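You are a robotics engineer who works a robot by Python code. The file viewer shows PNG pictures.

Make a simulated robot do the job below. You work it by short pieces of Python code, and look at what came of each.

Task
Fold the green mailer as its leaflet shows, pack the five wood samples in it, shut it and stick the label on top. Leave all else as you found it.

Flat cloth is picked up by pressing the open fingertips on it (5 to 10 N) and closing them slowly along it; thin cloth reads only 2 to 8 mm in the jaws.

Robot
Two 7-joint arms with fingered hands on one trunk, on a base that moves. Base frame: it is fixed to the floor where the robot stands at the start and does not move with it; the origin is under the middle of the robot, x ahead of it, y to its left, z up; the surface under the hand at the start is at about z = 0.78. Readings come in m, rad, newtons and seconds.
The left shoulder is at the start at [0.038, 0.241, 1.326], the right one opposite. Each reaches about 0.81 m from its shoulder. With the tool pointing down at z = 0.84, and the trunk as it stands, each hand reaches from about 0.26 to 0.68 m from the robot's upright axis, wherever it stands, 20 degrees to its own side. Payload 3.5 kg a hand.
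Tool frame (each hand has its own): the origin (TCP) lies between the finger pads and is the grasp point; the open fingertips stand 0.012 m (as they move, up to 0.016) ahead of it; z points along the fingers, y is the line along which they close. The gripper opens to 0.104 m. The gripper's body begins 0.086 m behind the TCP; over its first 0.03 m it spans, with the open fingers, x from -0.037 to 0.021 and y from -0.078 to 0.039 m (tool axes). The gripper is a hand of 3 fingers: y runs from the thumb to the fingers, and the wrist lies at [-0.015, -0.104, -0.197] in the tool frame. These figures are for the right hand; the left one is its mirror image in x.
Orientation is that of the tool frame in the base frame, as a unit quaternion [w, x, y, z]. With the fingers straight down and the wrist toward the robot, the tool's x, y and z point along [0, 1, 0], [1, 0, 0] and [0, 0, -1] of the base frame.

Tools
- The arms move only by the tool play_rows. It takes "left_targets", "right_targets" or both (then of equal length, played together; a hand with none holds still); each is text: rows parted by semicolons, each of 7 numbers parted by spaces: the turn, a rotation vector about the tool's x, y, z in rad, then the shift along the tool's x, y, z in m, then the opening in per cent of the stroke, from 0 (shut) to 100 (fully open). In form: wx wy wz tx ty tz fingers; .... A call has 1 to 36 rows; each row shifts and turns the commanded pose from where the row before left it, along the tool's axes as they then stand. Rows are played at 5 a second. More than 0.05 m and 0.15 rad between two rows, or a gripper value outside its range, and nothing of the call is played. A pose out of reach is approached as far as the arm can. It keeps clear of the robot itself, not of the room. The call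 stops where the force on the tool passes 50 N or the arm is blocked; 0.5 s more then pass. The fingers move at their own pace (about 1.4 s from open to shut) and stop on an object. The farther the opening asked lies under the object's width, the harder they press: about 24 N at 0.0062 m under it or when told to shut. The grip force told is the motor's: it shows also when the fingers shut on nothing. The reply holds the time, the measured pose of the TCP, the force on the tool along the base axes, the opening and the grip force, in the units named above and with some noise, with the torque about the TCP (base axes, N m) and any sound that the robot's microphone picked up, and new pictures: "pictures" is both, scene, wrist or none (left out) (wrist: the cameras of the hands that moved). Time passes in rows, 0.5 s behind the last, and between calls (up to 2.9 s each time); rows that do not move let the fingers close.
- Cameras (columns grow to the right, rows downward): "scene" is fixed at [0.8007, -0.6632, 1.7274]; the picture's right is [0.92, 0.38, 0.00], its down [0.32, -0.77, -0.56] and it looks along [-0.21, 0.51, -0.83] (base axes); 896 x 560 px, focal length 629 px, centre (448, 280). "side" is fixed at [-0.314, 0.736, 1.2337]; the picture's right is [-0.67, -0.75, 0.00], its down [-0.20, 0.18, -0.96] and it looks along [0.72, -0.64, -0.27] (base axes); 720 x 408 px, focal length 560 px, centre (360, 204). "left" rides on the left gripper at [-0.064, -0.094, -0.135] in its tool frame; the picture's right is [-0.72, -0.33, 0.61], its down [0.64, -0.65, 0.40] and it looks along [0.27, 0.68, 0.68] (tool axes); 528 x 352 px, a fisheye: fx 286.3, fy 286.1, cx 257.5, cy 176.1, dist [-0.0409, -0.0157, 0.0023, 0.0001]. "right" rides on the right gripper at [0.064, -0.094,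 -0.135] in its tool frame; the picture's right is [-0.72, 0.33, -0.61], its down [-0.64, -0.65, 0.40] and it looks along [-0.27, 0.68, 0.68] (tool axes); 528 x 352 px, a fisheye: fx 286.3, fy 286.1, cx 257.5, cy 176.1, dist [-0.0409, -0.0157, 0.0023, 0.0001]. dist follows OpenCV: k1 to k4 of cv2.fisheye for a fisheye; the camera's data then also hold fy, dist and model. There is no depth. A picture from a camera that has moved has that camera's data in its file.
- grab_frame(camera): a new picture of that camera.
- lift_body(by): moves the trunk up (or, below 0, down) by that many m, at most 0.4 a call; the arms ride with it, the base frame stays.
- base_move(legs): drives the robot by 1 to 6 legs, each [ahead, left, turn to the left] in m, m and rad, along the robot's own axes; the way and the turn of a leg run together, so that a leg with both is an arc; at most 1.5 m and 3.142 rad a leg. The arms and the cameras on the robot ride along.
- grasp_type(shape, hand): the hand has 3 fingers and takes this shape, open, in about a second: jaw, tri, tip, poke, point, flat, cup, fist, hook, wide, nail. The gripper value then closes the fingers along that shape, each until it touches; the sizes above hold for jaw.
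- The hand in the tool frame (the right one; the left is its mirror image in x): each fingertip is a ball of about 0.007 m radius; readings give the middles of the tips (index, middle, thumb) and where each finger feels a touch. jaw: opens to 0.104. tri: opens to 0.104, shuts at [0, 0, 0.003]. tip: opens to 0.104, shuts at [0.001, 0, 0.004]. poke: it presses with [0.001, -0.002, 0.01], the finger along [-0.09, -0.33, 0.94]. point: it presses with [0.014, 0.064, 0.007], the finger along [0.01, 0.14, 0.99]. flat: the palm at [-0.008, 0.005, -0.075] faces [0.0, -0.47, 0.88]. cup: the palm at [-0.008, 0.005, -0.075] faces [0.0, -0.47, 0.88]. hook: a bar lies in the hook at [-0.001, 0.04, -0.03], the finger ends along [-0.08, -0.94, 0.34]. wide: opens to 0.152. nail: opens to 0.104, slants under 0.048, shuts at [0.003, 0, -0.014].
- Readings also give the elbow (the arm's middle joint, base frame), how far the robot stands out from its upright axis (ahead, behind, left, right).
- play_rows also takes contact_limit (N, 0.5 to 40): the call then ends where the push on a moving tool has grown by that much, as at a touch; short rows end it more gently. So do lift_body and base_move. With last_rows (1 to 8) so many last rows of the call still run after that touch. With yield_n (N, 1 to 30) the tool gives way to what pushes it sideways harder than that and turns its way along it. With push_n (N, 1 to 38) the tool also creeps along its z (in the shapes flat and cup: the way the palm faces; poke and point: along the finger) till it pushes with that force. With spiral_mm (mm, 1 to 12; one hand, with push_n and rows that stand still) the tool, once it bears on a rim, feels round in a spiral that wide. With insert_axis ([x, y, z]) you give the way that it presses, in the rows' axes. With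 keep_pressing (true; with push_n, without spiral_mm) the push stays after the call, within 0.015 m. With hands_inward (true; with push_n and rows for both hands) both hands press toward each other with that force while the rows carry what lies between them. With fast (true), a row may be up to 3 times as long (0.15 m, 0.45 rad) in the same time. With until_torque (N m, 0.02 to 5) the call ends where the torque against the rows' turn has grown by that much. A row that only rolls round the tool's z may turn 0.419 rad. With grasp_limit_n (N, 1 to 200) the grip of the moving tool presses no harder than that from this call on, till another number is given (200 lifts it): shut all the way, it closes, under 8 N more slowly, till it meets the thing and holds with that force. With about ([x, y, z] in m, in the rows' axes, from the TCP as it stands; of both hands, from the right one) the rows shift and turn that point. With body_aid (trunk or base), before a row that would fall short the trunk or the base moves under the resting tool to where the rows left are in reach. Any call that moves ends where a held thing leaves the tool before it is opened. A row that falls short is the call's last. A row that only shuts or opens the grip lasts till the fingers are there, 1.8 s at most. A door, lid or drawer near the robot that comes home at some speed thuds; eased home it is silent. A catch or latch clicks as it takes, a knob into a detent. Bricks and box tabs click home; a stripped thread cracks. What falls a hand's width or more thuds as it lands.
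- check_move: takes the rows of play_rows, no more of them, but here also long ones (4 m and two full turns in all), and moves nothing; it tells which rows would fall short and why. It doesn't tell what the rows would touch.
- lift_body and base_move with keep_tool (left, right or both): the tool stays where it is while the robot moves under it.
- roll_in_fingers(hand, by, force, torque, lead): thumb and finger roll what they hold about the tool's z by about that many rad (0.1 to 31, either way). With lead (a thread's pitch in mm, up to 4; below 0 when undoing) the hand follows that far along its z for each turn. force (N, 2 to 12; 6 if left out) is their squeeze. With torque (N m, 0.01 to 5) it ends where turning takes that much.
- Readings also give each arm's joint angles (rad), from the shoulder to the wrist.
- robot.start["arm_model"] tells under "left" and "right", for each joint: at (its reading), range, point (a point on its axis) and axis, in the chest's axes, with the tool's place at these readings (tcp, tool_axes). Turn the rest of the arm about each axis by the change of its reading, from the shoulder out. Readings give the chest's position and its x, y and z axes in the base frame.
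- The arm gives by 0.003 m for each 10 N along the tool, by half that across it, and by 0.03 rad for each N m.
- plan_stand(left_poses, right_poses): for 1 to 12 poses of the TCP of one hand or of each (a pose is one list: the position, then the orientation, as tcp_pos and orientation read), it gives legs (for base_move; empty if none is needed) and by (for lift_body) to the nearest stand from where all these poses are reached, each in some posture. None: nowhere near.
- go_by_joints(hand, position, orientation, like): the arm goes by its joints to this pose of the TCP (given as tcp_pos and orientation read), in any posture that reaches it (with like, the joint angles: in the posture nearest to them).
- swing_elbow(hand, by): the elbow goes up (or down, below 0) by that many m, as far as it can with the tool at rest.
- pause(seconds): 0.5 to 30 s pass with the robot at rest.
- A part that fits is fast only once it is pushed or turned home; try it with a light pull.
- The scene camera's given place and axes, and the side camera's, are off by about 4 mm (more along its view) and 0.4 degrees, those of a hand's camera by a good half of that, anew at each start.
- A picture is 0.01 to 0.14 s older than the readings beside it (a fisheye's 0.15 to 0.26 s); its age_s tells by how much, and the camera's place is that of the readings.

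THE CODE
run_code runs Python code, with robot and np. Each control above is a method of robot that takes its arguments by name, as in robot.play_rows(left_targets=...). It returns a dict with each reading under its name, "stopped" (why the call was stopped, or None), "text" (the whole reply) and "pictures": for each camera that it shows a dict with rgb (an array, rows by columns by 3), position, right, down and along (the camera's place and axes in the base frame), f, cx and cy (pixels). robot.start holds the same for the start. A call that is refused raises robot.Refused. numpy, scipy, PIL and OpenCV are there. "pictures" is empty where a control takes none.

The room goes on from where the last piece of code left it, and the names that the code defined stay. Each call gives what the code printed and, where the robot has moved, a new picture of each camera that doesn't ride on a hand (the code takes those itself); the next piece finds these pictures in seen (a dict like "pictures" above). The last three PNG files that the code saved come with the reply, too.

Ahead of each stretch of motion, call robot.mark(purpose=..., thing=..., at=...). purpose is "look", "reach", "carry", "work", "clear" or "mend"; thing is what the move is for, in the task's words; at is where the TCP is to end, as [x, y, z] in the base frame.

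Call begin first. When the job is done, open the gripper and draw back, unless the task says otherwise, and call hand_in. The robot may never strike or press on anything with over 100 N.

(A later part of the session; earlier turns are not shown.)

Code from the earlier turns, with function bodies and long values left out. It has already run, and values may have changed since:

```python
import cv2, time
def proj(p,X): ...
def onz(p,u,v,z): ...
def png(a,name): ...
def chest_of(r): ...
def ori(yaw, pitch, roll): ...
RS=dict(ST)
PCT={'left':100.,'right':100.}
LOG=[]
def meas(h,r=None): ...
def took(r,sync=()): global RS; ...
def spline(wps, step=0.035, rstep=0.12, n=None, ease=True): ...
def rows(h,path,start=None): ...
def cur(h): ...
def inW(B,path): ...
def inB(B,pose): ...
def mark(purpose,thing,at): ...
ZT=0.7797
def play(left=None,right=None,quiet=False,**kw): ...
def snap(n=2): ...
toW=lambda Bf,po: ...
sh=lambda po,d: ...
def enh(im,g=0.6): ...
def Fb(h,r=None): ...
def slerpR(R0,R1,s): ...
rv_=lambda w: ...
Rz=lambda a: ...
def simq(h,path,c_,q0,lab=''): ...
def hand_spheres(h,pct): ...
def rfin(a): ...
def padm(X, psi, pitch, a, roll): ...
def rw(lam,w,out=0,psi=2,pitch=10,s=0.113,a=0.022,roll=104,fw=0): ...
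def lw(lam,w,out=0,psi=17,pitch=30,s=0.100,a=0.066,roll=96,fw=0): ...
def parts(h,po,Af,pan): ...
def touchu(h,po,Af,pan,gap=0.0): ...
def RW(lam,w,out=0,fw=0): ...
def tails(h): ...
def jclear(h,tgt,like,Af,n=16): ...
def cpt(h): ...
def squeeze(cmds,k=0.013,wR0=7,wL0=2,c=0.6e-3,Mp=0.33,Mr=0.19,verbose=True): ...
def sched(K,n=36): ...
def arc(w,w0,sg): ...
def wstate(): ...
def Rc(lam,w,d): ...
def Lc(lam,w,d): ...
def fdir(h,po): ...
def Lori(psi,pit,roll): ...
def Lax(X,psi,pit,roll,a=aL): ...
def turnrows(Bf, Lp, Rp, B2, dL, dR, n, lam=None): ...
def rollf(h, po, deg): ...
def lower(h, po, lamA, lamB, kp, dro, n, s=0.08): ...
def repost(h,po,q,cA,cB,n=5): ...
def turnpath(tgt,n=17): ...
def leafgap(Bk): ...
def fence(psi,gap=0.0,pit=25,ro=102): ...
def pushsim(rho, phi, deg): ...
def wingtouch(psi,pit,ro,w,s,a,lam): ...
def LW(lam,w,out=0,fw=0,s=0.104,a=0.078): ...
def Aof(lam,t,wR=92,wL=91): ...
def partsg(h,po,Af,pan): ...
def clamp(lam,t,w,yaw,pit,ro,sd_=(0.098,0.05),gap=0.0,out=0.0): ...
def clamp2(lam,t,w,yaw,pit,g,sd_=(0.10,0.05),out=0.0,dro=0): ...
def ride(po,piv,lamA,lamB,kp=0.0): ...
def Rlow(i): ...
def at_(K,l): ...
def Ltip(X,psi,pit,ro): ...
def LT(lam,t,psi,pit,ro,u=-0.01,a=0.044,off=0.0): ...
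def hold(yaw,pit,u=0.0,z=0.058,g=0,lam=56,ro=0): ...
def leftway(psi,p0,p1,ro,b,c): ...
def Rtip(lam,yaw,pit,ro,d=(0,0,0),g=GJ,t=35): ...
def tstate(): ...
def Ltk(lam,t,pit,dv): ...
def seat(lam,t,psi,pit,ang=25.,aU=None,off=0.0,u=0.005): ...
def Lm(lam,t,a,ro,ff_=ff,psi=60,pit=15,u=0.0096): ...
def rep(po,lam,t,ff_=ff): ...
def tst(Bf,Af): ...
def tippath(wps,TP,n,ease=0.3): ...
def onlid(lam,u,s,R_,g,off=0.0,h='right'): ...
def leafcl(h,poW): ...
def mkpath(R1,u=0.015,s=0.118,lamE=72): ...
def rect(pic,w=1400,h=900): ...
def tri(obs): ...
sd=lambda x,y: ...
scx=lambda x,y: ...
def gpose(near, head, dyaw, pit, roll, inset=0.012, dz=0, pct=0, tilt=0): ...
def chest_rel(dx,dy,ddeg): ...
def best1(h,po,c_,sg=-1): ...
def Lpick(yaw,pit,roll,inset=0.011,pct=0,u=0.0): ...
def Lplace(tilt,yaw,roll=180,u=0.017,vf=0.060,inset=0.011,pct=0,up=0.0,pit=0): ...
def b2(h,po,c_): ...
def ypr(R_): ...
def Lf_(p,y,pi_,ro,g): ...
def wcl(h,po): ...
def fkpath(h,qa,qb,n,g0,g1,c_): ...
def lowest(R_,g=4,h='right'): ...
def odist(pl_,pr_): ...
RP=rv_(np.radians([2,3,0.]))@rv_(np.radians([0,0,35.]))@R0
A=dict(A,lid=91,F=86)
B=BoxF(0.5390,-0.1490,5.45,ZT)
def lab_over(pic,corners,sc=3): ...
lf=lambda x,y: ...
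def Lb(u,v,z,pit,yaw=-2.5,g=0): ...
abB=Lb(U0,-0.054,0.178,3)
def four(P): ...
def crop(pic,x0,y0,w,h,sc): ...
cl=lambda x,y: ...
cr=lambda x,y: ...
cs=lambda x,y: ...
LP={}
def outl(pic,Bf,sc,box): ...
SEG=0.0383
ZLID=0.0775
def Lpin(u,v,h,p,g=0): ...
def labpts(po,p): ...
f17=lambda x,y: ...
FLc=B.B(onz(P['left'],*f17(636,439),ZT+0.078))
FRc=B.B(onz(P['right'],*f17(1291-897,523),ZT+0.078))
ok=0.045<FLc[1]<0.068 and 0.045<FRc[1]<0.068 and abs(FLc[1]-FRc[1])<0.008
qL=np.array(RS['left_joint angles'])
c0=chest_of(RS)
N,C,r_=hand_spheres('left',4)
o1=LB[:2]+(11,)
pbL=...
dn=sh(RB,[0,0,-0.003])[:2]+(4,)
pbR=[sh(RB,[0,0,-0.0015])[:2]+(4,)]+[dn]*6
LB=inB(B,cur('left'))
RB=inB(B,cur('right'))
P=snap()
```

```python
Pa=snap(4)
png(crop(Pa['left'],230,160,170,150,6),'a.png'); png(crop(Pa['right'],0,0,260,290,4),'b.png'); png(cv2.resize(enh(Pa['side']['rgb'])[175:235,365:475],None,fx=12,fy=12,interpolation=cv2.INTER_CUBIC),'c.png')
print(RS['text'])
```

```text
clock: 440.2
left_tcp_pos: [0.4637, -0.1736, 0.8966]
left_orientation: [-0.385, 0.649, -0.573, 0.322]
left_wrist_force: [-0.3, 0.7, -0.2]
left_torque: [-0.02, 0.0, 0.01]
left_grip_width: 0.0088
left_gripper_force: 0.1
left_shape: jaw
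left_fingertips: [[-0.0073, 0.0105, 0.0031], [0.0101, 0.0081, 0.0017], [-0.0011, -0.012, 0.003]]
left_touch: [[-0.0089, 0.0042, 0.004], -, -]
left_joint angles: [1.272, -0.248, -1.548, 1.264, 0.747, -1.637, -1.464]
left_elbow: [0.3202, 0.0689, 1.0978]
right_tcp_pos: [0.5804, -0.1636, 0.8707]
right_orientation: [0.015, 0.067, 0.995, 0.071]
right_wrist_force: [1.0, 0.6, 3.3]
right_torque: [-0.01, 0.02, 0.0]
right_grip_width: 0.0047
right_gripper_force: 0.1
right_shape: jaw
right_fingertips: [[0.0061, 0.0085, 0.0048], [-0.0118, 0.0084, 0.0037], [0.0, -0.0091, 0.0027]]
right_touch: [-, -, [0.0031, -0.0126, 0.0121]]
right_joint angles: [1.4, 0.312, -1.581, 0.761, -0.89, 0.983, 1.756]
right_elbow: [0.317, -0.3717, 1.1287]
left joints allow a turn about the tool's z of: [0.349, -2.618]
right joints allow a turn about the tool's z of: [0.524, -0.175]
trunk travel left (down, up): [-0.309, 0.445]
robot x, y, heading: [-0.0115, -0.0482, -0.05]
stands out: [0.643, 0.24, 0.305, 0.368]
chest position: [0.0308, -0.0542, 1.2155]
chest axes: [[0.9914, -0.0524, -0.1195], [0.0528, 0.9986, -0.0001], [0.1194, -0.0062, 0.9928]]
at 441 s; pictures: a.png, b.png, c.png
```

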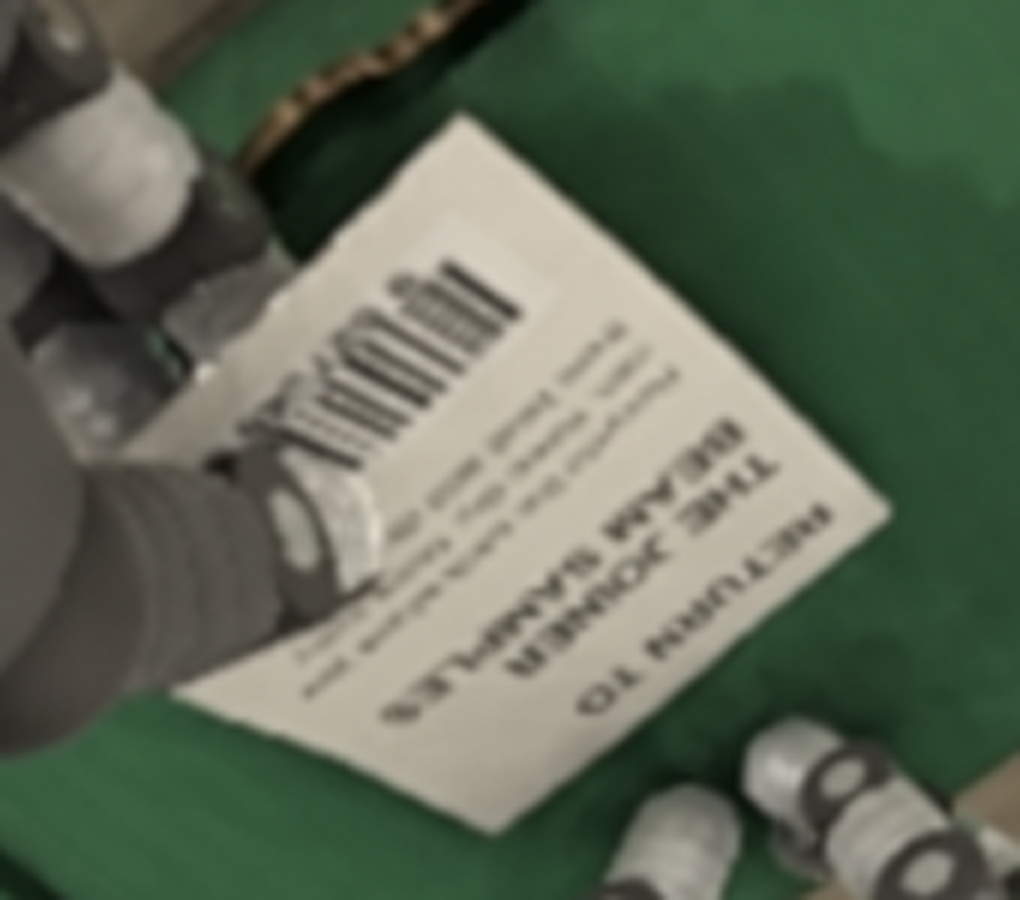

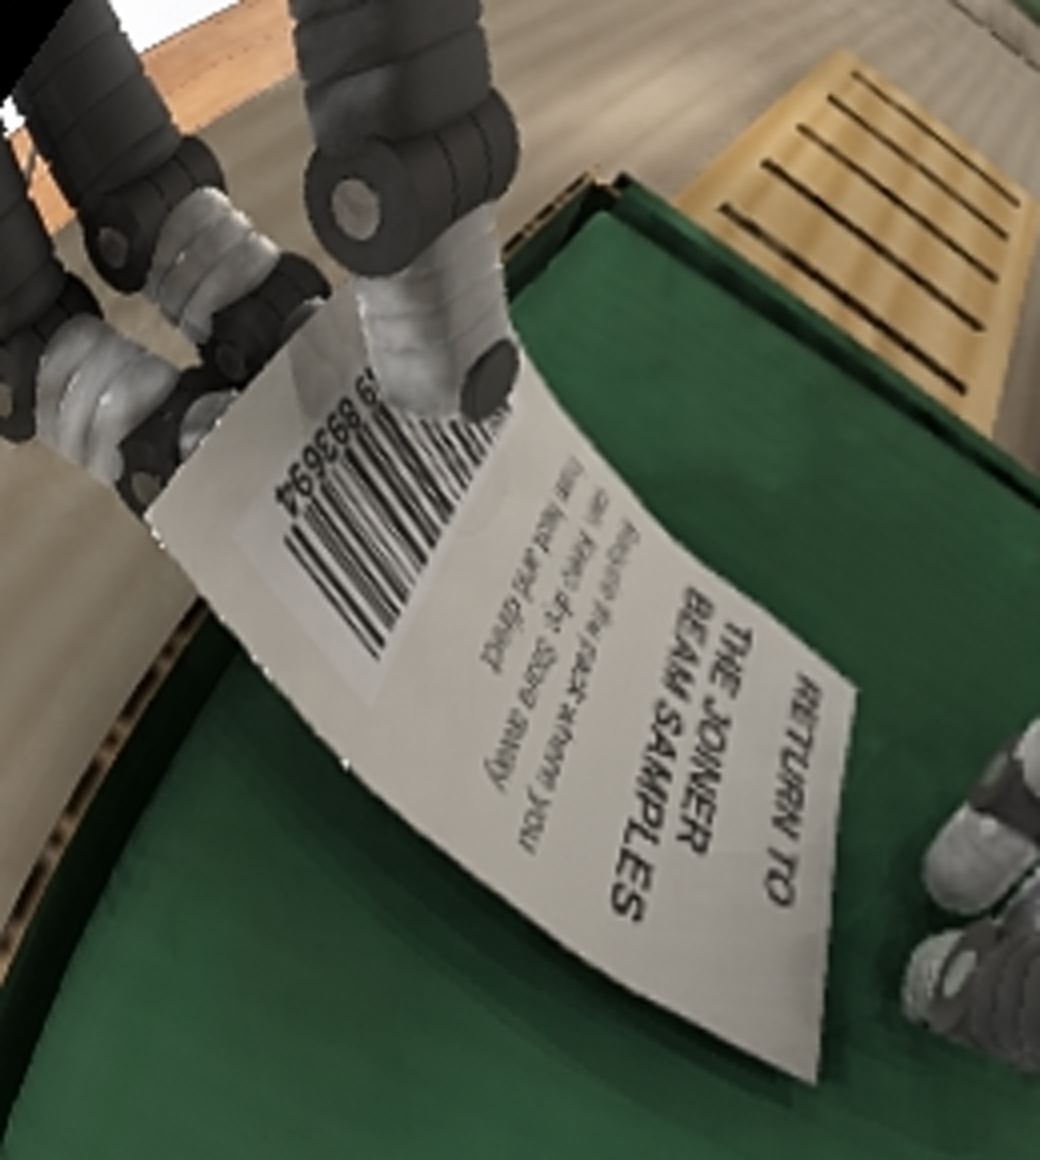

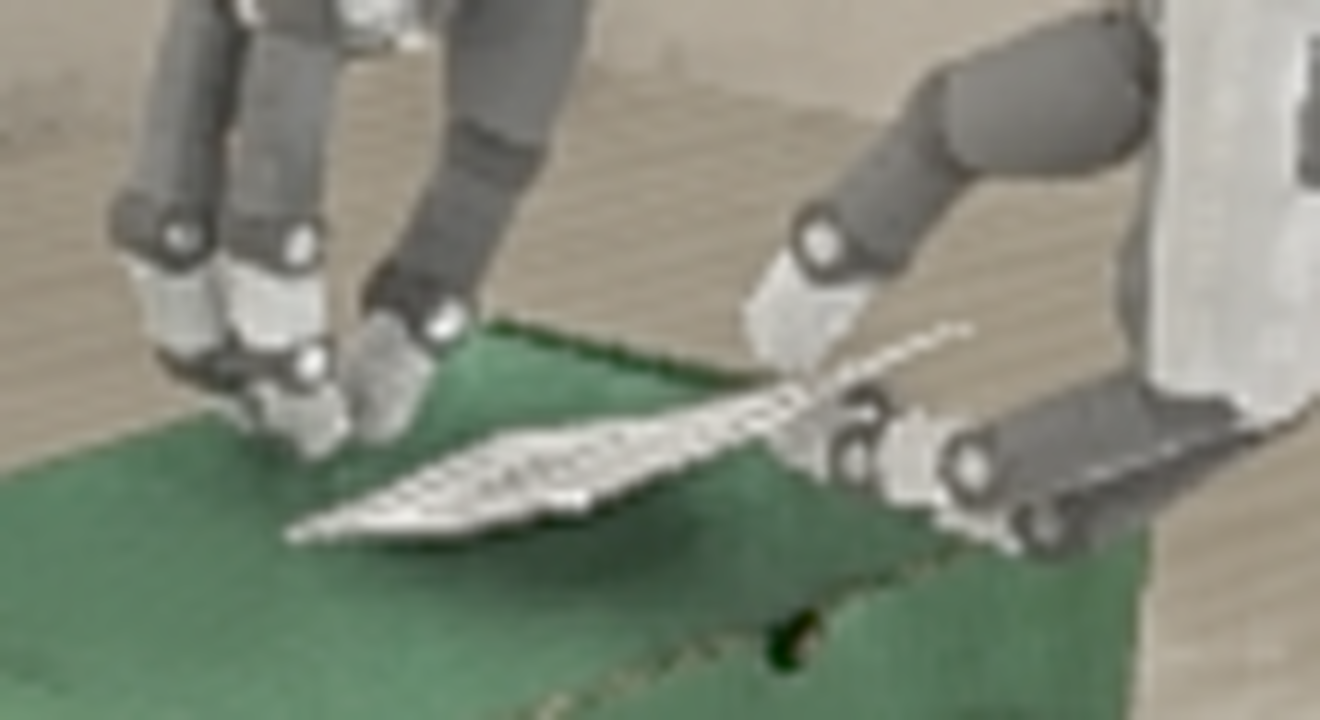

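```python
cl=lambda x,y:(Pa['left'],230+(x+0.5)/6-0.5,160+(y+0.5)/6-0.5); cr=lambda x,y:(Pa['right'],(x+0.5)/4-0.5,(y+0.5)/4-0.5); cd=lambda x,y:(Pa['side'],365+(x+0.5)/12-0.5,175+(y+0.5)/12-0.5)
sc4=lambda x,y:(Pa['scene'],260+(x-897)/2.99,190+(y-598)/2.99)
obs={'NL':[cl(462,113),sc4(1224,760)],'NR':[cr(148,515),cd(972,322)],'FL':[cl(893,510),cr(858,688),cd(287,540)],'FR':[cl(495,836),cr(817,1085)]}
LP2={}; pT,RT=inB(B,meas('left'))
for k,o in obs.items():
    X,e=tri(o); LP2[k]=B.B(X); print(k,LP2[k].round(4),'tool',(RT.T@(LP2[k]-pT)).round(4),e)
R_old=abB[1]; p_old=np.array([0.0005,-0.0532,0.1783])
for k in('NL','NR'): print('before',k,(R_old.T@(LP[k]-p_old)).round(4))
print(pT,[ (pT+RT@np.array(x)).round(4) for x in RS['left_fingertips']],cpt('left'))
for L in LOG[-6:]: print(L['clock'],L['left_fingertips'],L.get('left_touch'))
```

```text
NL [-0.0208 -0.0904  0.1157] tool [-0.0386  0.0075 -0.0089] [array([-3.1, -0.5]), array([ 1. , -0.5])]
NR [ 0.0573 -0.0849  0.1195] tool [ 0.0396  0.0015 -0.0098] [array([1. , 0.1]), array([ 0.2, -0. ])]
FL [-0.0249  0.0164  0.0745] tool [-0.0373 -0.0099  0.1043] [array([-3.8, -0.2]), array([ 1., -2.]), array([-1.1, -0.2])]
FR [0.0518 0.0253 0.0754] tool [ 0.0397 -0.0149  0.1078] [array([-1.8, -1.4]), array([ 3.7, -0.5])]
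before NL [-0.04   -0.0015 -0.0096]
before NR [ 0.0376  0.0009 -0.0133]
[ 0.0173 -0.0773  0.1169] [array([ 0.0099, -0.0801,  0.1064]), array([ 0.0274, -0.0794,  0.1088]), array([ 0.0161, -0.0688,  0.1258])] [array([ 0.0083, -0.0763,  0.1115])]
426.6 [[-0.0072, 0.0037, 0.0041], [0.0114, 0.005, 0.0032], [0.0006, -0.0073, 0.002]] [[-0.0074, -0.0011, 0.0027], [0.0112, 0.0002, 0.0016], [-0.0007, -0.0014, 0.0035]]
429.1 [[-0.0072, 0.0037, 0.0041], [0.0099, 0.0042, 0.0017], [-0.0011, -0.007, 0.0027]] [[-0.007, -0.0005, 0.0024], [0.0118, 0.0009, 0.002], [-0.0008, -0.0015, 0.003]]
433.8 [[-0.0072, 0.0037, 0.0041], [0.0108, 0.0039, 0.0015], [-0.0011, -0.007, 0.0027]] [[-0.0067, -0.0005, 0.0031], [0.011, -0.0009, 0.0026], [-0.0013, -0.0019, 0.0029]]
436.5 [[-0.0061, 0.003, 0.0042], [0.0096, 0.0034, 0.0015], [-0.0011, -0.007, 0.0027]] [[-0.0058, -0.0011, 0.003], [0.0099, -0.0013, 0.0005], [-0.0006, -0.0025, 0.0026]]
438.4 [[-0.0061, 0.003, 0.0042], [0.0096, 0.0034, 0.0015], [-0.0011, -0.007, 0.0027]] [[-0.0058, -0.0014, 0.0041], [0.0106, -0.001, 0.001], [-0.0005, -0.0016, 0.0035]]
440.2 [[-0.0073, 0.0105, 0.0031], [0.0101, 0.0081, 0.0017], [-0.0011, -0.012, 0.003]] [[-0.0089, 0.0042, 0.004], None, None]
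at 441 s; pictures: none, as the robot has not moved
```

```python
r=took(robot.pause(seconds=0.5))
print({k:r[k] for k in r if k.startswith('left') and ('finger' in k or 'touch' in k or 'grip' in k or 'force' in k)},r['clock'],r.get('right_mean force'))
# earlier releases: how the opening followed
prev=None
for L in LOG:
    for h in('left','right'):
        if prev and h+'_gripper_force' in L and h+'_gripper_force' in prev and prev[h+'_gripper_force']>5 and L[h+'_gripper_force']<1.5: print(h,prev['clock'],prev[h+'_grip_width'],prev[h+'_gripper_force'],'->',L['clock'],L[h+'_grip_width'],L.get(h+'_shape'))
    if 'clock' in L: prev=L
```

```text
{'left_wrist_force': [1.0, -0.1, -0.4], 'left_mean force': [-0.44, -0.12, -0.13], 'left_grip_width': 0.0092, 'left_gripper_force': 0.1, 'left_fingertips': [[-0.0069, 0.0087, 0.0026], [0.0101, 0.0081, 0.0017], [-0.0011, -0.012, 0.003]], 'left_touch': [[-0.0074, 0.0018, 0.0028], None, None]} 441.2 [0.28, 0.95, 3.47]
right 49.1 0.1361 15.1 -> 59.3 0.1139 wide
right 181.0 0.0332 24.1 -> 182.7 0.0443 wide
right 191.0 0.1188 11.9 -> 192.5 0.115 wide
left 192.5 0.0847 9.5 -> 194.6 0.0848 jaw
left 219.0 0.0611 18.7 -> 222.4 0.0538 wide
left 250.8 0.0112 24.3 -> 254.0 0.0256 wide
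left 262.0 0.0038 15.5 -> 264.5 0.0541 wide
left 269.1 0.0 14.5 -> 274.1 0.0522 wide
left 278.8 0.0029 15.4 -> 284.2 0.0528 wide
left 293.6 0.0 14.8 -> 295.6 0.052 wide
left 300.8 0.0044 15.5 -> 306.8 0.0508 wide
right 332.5 0.0 20.3 -> 335.2 0.067 wide
left 438.4 0.0001 11.5 -> 440.2 0.0088 jaw
at 441 s; pictures: scene, side
```

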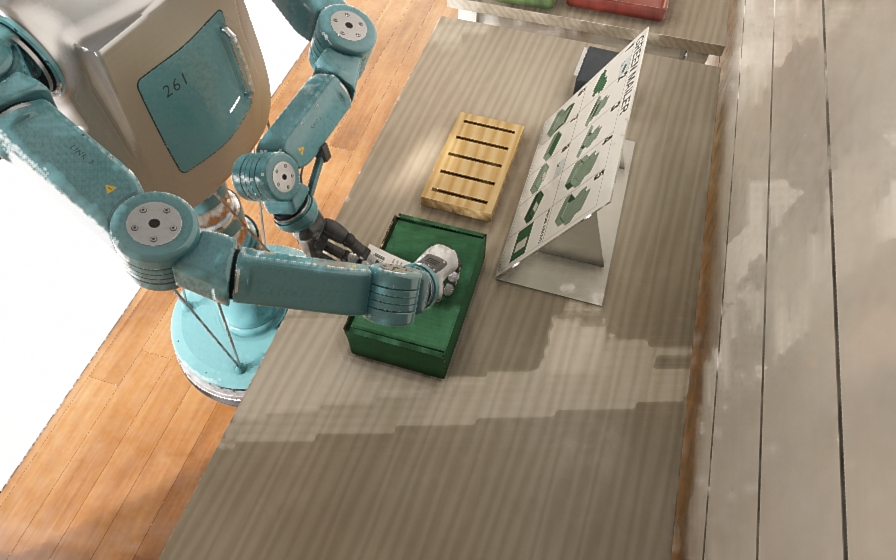

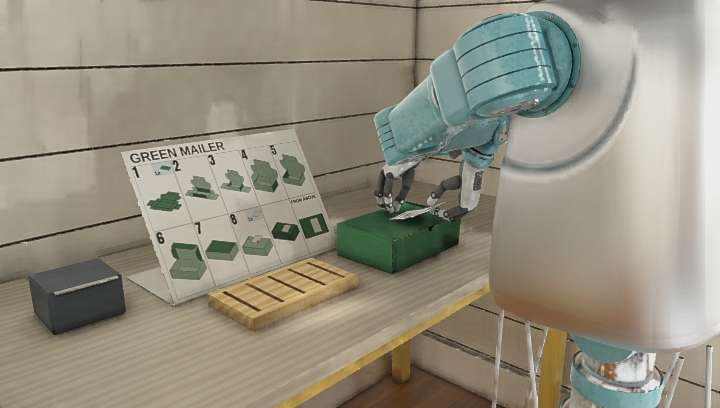

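```python
LB=inB(B,cur('left')); RB=inB(B,cur('right'))
def Lpin(u,v,h,p,g=0,yaw=-2.5,dyaw=0.0):
    R_=Rz(-np.radians(dyaw))@rv_(np.array([-np.radians(p),0,0]))@ori(yaw,0,180); return (np.array([u,v,ZLID+h])-0.0035*R_[:,2],R_,g)
up=Lpin(0.0165,-0.058,0.056,16,yaw=2.0)
pbL=[LB[:2]+(0,)]*2+spline([LB[:2]+(0,),(LB[0]+[0,0.004,0.010],slerpR(LB[1],up[1],0.55),0),up],n=5)
hov=(np.array([0.010,0.035,ZLID+0.0135+0.026]),RP,4); pbR=[RB]*2+spline([RB,hov],n=5)
print([' '.join(wcl('left',toW(B,x)).split(' ')[:2]) for x in pbL],odist(up,hov))
mark('mend','label',toW(B,up)[0])
r=play(left=inW(B,pbL),right=inW(B,pbR),grasp_limit_n=8); PCT['left']=0; LB=inB(B,cur('left')); RB=inB(B,cur('right'))
Pa=snap(4)
png(crop(Pa['left'],230,160,170,150,6),'a.png'); png(crop(Pa['right'],0,0,290,290,4),'b.png'); png(cv2.resize(enh(Pa['side']['rgb'])[175:235,365:475],None,fx=12,fy=12,interpolation=cv2.INTER_CUBIC),'c.png')
```

```text
['box 19', 'box 19', 'box 21', 'box 22', 'box 24', 'box 25', 'box 24'] 0.0629096557406064
t 443.6 stopped: None
  left p [ 0.4805 -0.1706  0.913 ] dcmd mm [ 1.   0.5 -1.2] drot [-0.001 -0.003 -0.002] F [-0.2, -0.6, -0.2] T [-0.01, 0.02, 0.0] w 0.0003 8.2
     q [1.283, -0.194, -1.648, 1.403, 0.536, -1.613, -1.396] elbow [0.3223, 0.0835, 1.0963] wall 0.93
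  right p [ 0.5748 -0.1554  0.896 ] dcmd mm [ 0.   0.2 -0.7] drot [-0.004  0.002 -0.004] F [-0.5, 0.0, 0.0] T [0.01, 0.0, 0.01] w 0.0044 0.1
     q [1.452, 0.365, -1.602, 0.901, -0.911, 0.951, 1.862] elbow [0.3168, -0.3889, 1.1397] wall 0.46
  * left_touch : [[-0.007, 0.0028, 0.0037], [0.0104, -0.0001, 0.0027], [0.0009, 0.0015, 0.0039]]
     rel [array([-0.6, -5. ,  0.5]), array([-1. , -4.9, -1.7]), array([1.9, 6.2, 2.3])]
at 444 s; pictures: scene, side, a.png, b.png, c.png
```

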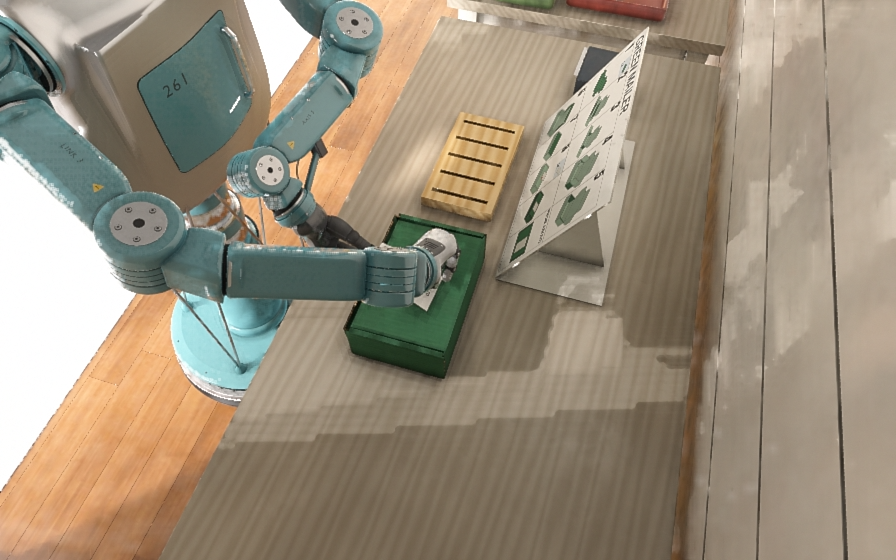

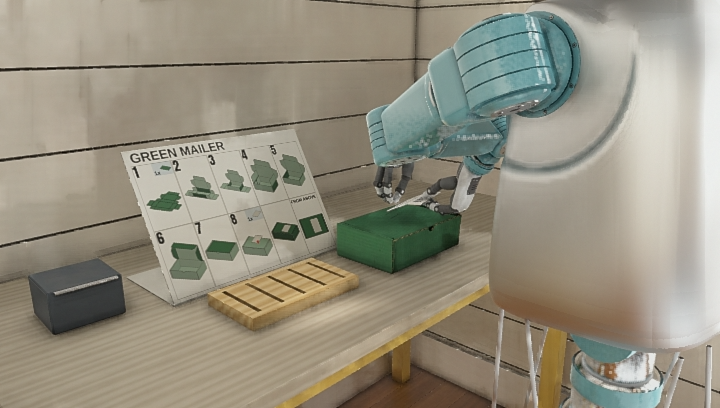

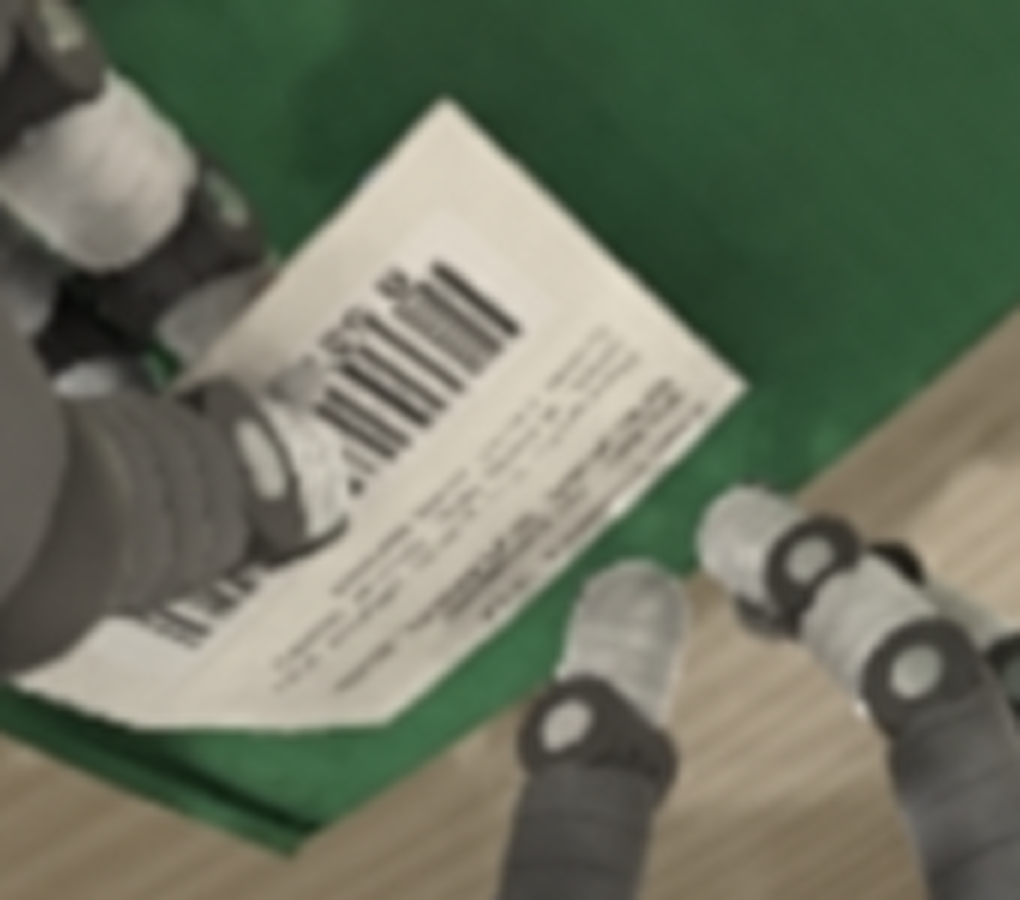

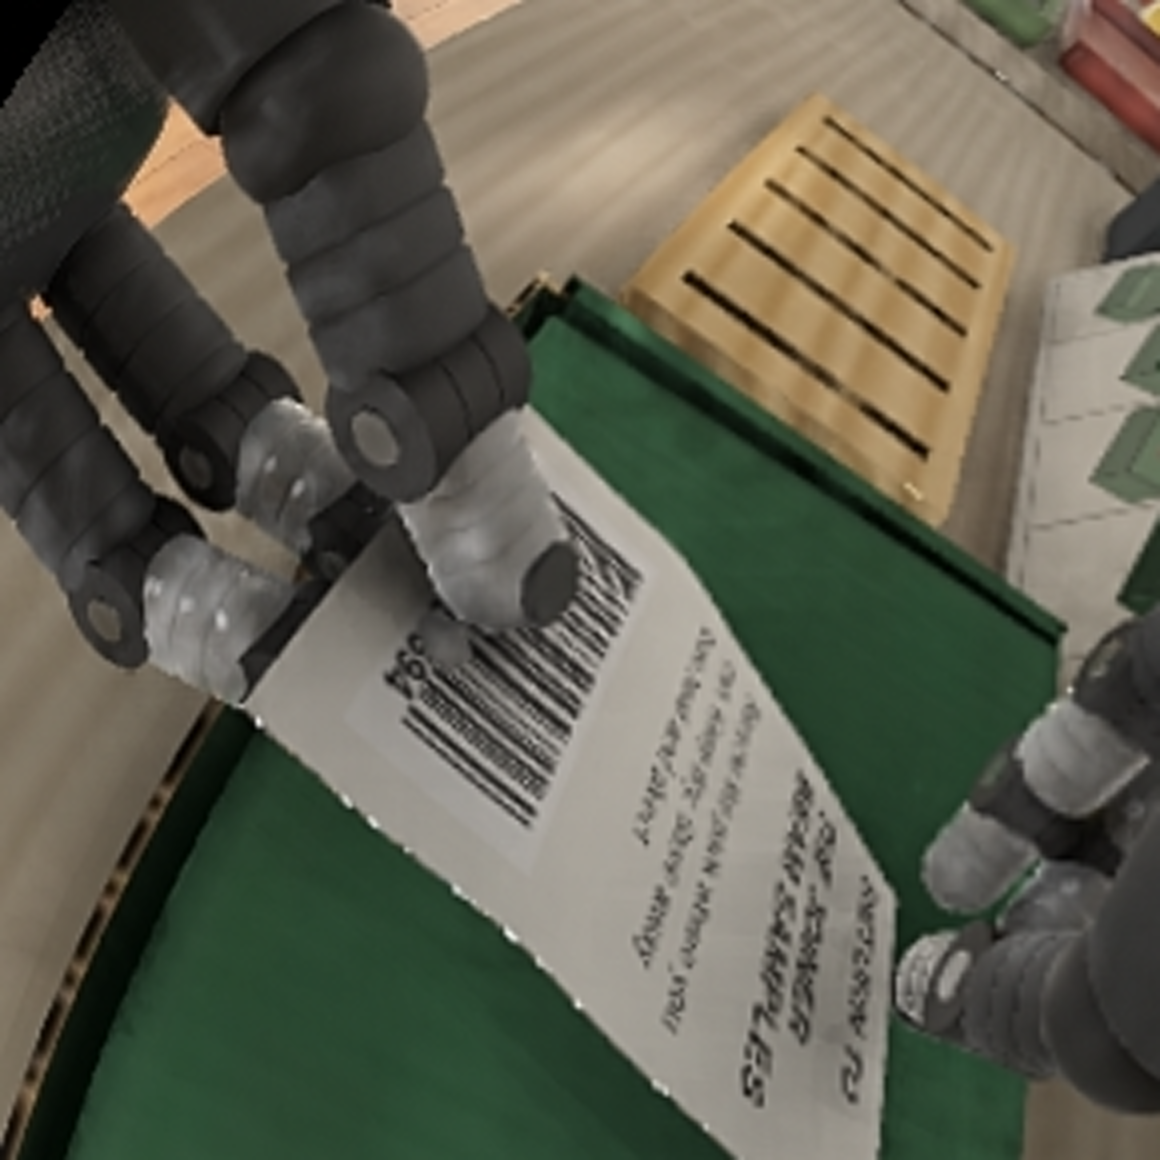

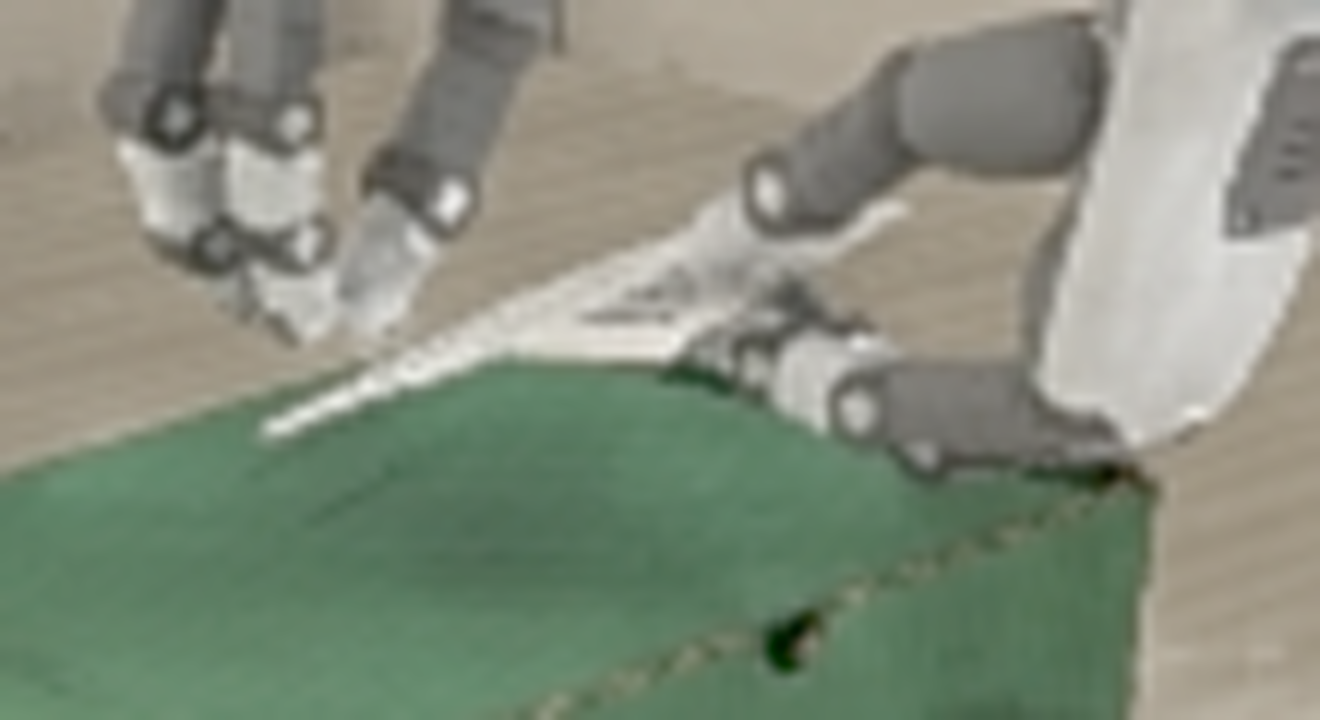

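```python
cl=lambda x,y:(Pa['left'],230+(x+0.5)/6-0.5,160+(y+0.5)/6-0.5); cr=lambda x,y:(Pa['right'],(x+0.5)/4-0.5,(y+0.5)/4-0.5); cd=lambda x,y:(Pa['side'],365+(x+0.5)/12-0.5,175+(y+0.5)/12-0.5)
png(crop(Pa['right'],120,200,180,150,5),'a.png'); png(crop(Pa['scene'],370,235,90,90,10),'b.png')
obs={'NL':[cl(447,95),cd(675,362)],'NR':[cr(245,705),cd(908,205)],'KL':[cr(688,560),cd(500,355)],'FL':[cl(748,385),cr(895,900),cd(260,435)]}
LP2={}; pT,RT=inB(B,meas('left'))
for k,o in obs.items():
    X,e=tri(o); LP2[k]=B.B(X); print(k,LP2[k].round(4),'tool',(RT.T@(LP2[k]-pT)).round(4),e)
print(pT,RS['left_fingertips'])
```

```text
NL [-0.0216 -0.0709  0.127 ] tool [-0.0372  0.0089 -0.0099] [array([-4.6, -2. ]), array([-1.1, -0.7])]
NR [ 0.0552 -0.0706  0.1401] tool [ 0.0397 -0.0037 -0.0103] [array([ 0.4, -0. ]), array([ 0.1, -0. ])]
KL [-0.0174 -0.0305  0.1185] tool [-0.0346  0.006   0.0314] [array([-0.8,  0.1]), array([-0.2, -0.2])]
FL [-0.008   0.037   0.0865] tool [-0.0279  0.0185  0.1054] [array([-3.3,  1.4]), array([ 0.7, -2.7]), array([-0.8,  0.3])]
[ 0.0159 -0.0603  0.1333] [[-0.0064, 0.0078, 0.0032], [0.0114, 0.0048, 0.0044], [-0.001, -0.0047, 0.0016]]
at 444 s; pictures: a.png, b.png
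```

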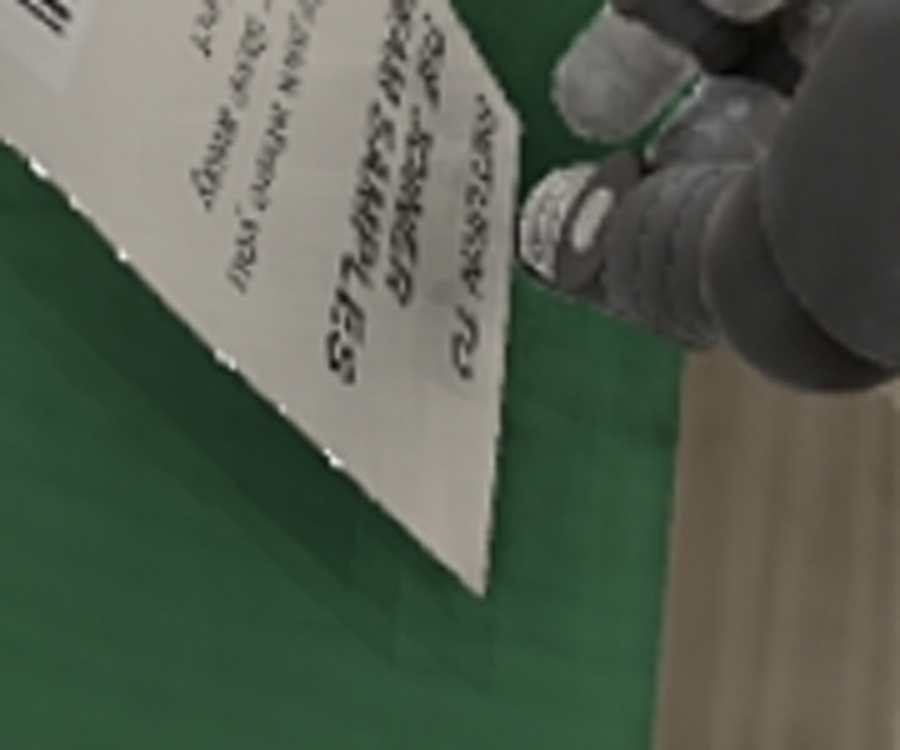

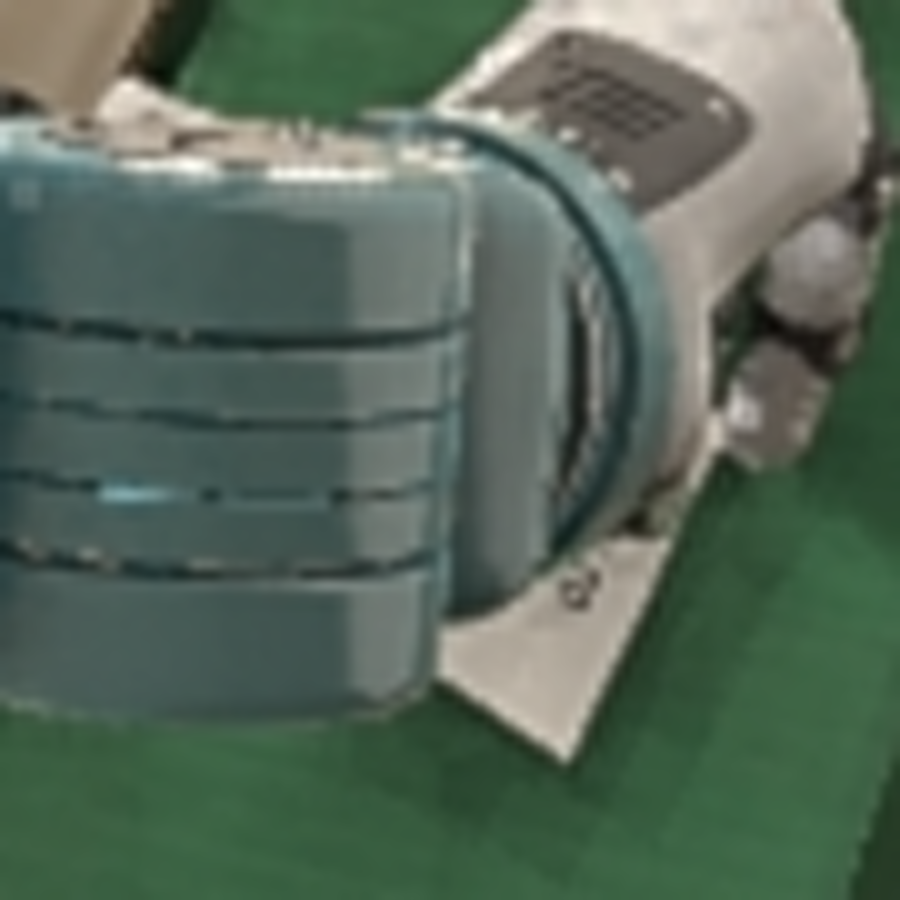

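```python
obs['FR']=[(Pa['right'],120+483.5/5-0.5,200+598.5/5-0.5),(Pa['scene'],370+568.5/10-0.5,235+766.5/10-0.5),cl(388,722)]
obs['NL'].append((Pa['scene'],370+118/10-0.5,235+75/10-0.5)); obs['KR']=[cl(140,727)]
from scipy.optimize import least_squares
def labmodel(x):
    R_=rv_(np.array(x[3:6])); o=np.array(x[:3]); w=0.0388; a1,a2=x[6],x[7]
    c=[np.zeros(3),np.array([0,SEG,0])]; c.append(c[1]+SEG*np.array([0,np.cos(a1),-np.sin(a1)])); c.append(c[2]+SEG*np.array([0,np.cos(a1+a2),-np.sin(a1+a2)]))
    return {n+s:o+R_@(c[i]+[sg*w,0,0]) for n,i in(('N',0),('K',1),('F',3)) for s,sg in(('L',-1),('R',1))}
def resid(x):
    M=labmodel(x); return np.r_[np.concatenate([(proj(p,B.W(M[k]))-[u,v])*(0.4 if p is Pa['left'] else 1) for k,o in obs.items() for p,u,v in o]),(x[7]-0.05)*10]
sol=least_squares(resid,[0.017,-0.07,0.134,-0.2,-0.16,0,0.25,0.05]); x=sol.x; print(x.round(4),np.degrees(x[3:]).round(1),np.abs(sol.fun).max()); print({k:v.round(4) for k,v in labmodel(x).items()})
Rl=rv_(x[3:6]); Rtl=Rl.T@RT; ptl=Rl.T@(pT-x[:3]); print('tool in label frame',ptl.round(4),ypr(Rtl)); BEND=np.degrees(x[6])
def Llab(u,vK,hK,p,g=0):
    # near segment pitched p, its far hinge K at (vK, hK over the lid)
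    Rl=rv_(np.array([-np.radians(p),0,0])); o=np.array([u,vK,ZLID+hK])-Rl@[0,SEG,0]; return (o+Rl@ptl,Rl@Rtl,g)
VF=0.0565; U=0.017
def vK(h): return VF-np.sqrt((2*SEG)**2-h**2)
keyL=[(U,-0.015,0.046,13),(U,vK(0.040),0.040,17),(U,vK(0.029),0.029,23),(U,vK(0.019),0.019,29)]
wl=[LB]+[Llab(*k) for k in keyL]
for w,k in zip(wl[1:],keyL): print(np.round(k,4),'far z %.4f'%(k[2]-2*SEG*np.sin(np.radians(k[3]+BEND))),w[0].round(4),np.round(ypr(w[1]),1),wcl('left',toW(B,w)),'other %.3f'%odist(w,RB))
print('open',wcl('left',toW(B,wl[-1][:2]+(14,))))
pbL=tippath(wl,np.array([0,0,0.0035]),9); q=simq('left',inW(B,pbL),c0,RS['left_joint angles'],'lay')
```

```text
[ 0.0176 -0.0692  0.1334 -0.1939 -0.1865 -0.062   0.263   0.0452] [-11.1 -10.7  -3.6  15.1   2.6] 2.080131403462417
{'NL': array([-0.0204, -0.0675,  0.126 ]), 'NR': array([ 0.0557, -0.0709,  0.1407]), 'KL': array([-0.0174, -0.03  ,  0.1189]), 'KR': array([ 0.0587, -0.0334,  0.1336]), 'FL': array([-0.0077,  0.0377,  0.0844]), 'FR': array([0.0684, 0.0344, 0.0992])}
tool in label frame [-0.002   0.0086  0.002 ] (np.float64(-3.248514173509886), np.float64(4.58777681599679), np.float64(-169.91484493435468))
[ 0.017 -0.015  0.046 13.   ] far z 0.0100 [ 0.015  -0.0435  0.1321] [  -3.4   17.6 -169.1] box 16 table 95 leaf 201 other 0.047
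[ 0.017  -0.0088  0.04   17.    ] far z -0.0007 [ 0.015  -0.0367  0.1281] [  -3.5   21.6 -168.9] box 15 table 94 leaf 194 other 0.040
[ 0.017  -0.0144  0.029  23.    ] far z -0.0182 [ 0.015  -0.041   0.1199] [  -3.7   27.5 -168.5] box 13 table 91 leaf 195 other 0.042
[ 0.017  -0.0177  0.019  29.    ] far z -0.0343 [ 0.015  -0.0427  0.1127] [  -3.9   33.5 -168. ] box 11 table 90 leaf 193 other 0.033
open box 5 table 84 leaf 194
   lay n 9 err 0.000 marg 0.06 body 0.09 wall 0.89 dq 0.09 |q6| 1.62 [ 1.31 -0.34 -1.52  0.96  0.82 -1.62 -1.76] elb z 1.11
at 444 s; pictures: none, as the robot has not moved
```

```python
keyL=[(U,-0.015,0.046,13),(U,vK(0.040),0.040,17),(U,vK(0.029),0.029,22.5),(U,vK(0.019),0.019,27)]
wl=[LB]+[Llab(*k) for k in keyL]; pbL=tippath(wl,np.array([0,0,0.0035]),9)
print(wcl('left',toW(B,wl[-1])),'open',wcl('left',toW(B,wl[-1][:2]+(14,))))
RP2=rv_(np.radians([-3,0,0.]))@RP; n_,lo=lowest(RP2); print(n_,lo)
hov=(np.array([0.003,0.036,ZLID+0.0135+0.020]),RP2,4); prs=sh(hov,[0,0,-0.026]); print(odist(wl[-1],hov),odist(wl[-1],prs))
pbR=[RB]*4+spline([RB,hov],n=5)
t=robot.check_move(left_targets=rows('left',inW(B,pbL+[pbL[-1]])),right_targets=rows('right',inW(B,pbR+[prs])))['text'].split('\n')[0]; print(t)
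if t.startswith('every row'):
    mark('mend','label',toW(B,pbL[-1])[0])
    r=play(left=inW(B,pbL),right=inW(B,pbR)); PCT['left']=0; LB=inB(B,cur('left')); RB=inB(B,cur('right'))
    P=snap(); four(P)
```

```text
box 9 table 87 leaf 193 open box 3 table 82 leaf 193
th3 [ 0.011  -0.0026 -0.0133]
0.03861079609327761 0.03769656342460374
every row is in reach
t 445.8 stopped: None
  left p [ 0.4984 -0.1683  0.892 ] dcmd mm [ 1.1 -0.3  0.5] drot [ 0.003 -0.001  0.003] F [-0.2, -0.3, 0.7] T [0.0, -0.02, 0.0] w 0.0003 8.0
     q [1.3, -0.34, -1.534, 0.976, 0.785, -1.621, -1.74] elbow [0.311, 0.0442, 1.1084] wall 0.89
  right p [ 0.5751 -0.1484  0.8895] dcmd mm [-0.   0.2 -1.2] drot [ 0.002  0.002 -0.002] F [0.7, -0.2, 0.9] T [-0.01, 0.01, -0.01] w 0.0044 0.1
     q [1.442, 0.293, -1.595, 0.773, -0.887, 1.019, 1.843] elbow [0.3228, -0.3701, 1.1389] wall 0.47
  * left_touch : [[-0.0075, 0.0031, 0.0036], [0.0099, -0.0006, 0.0027], [0.0014, 0.0003, 0.0028]]
     rel [array([-1.1, -4.7,  0.4]), array([-1.5, -5.4, -1.7]), array([ 0.9,  4.9, -0.7])]
at 446 s; pictures: scene, side, a.png
```

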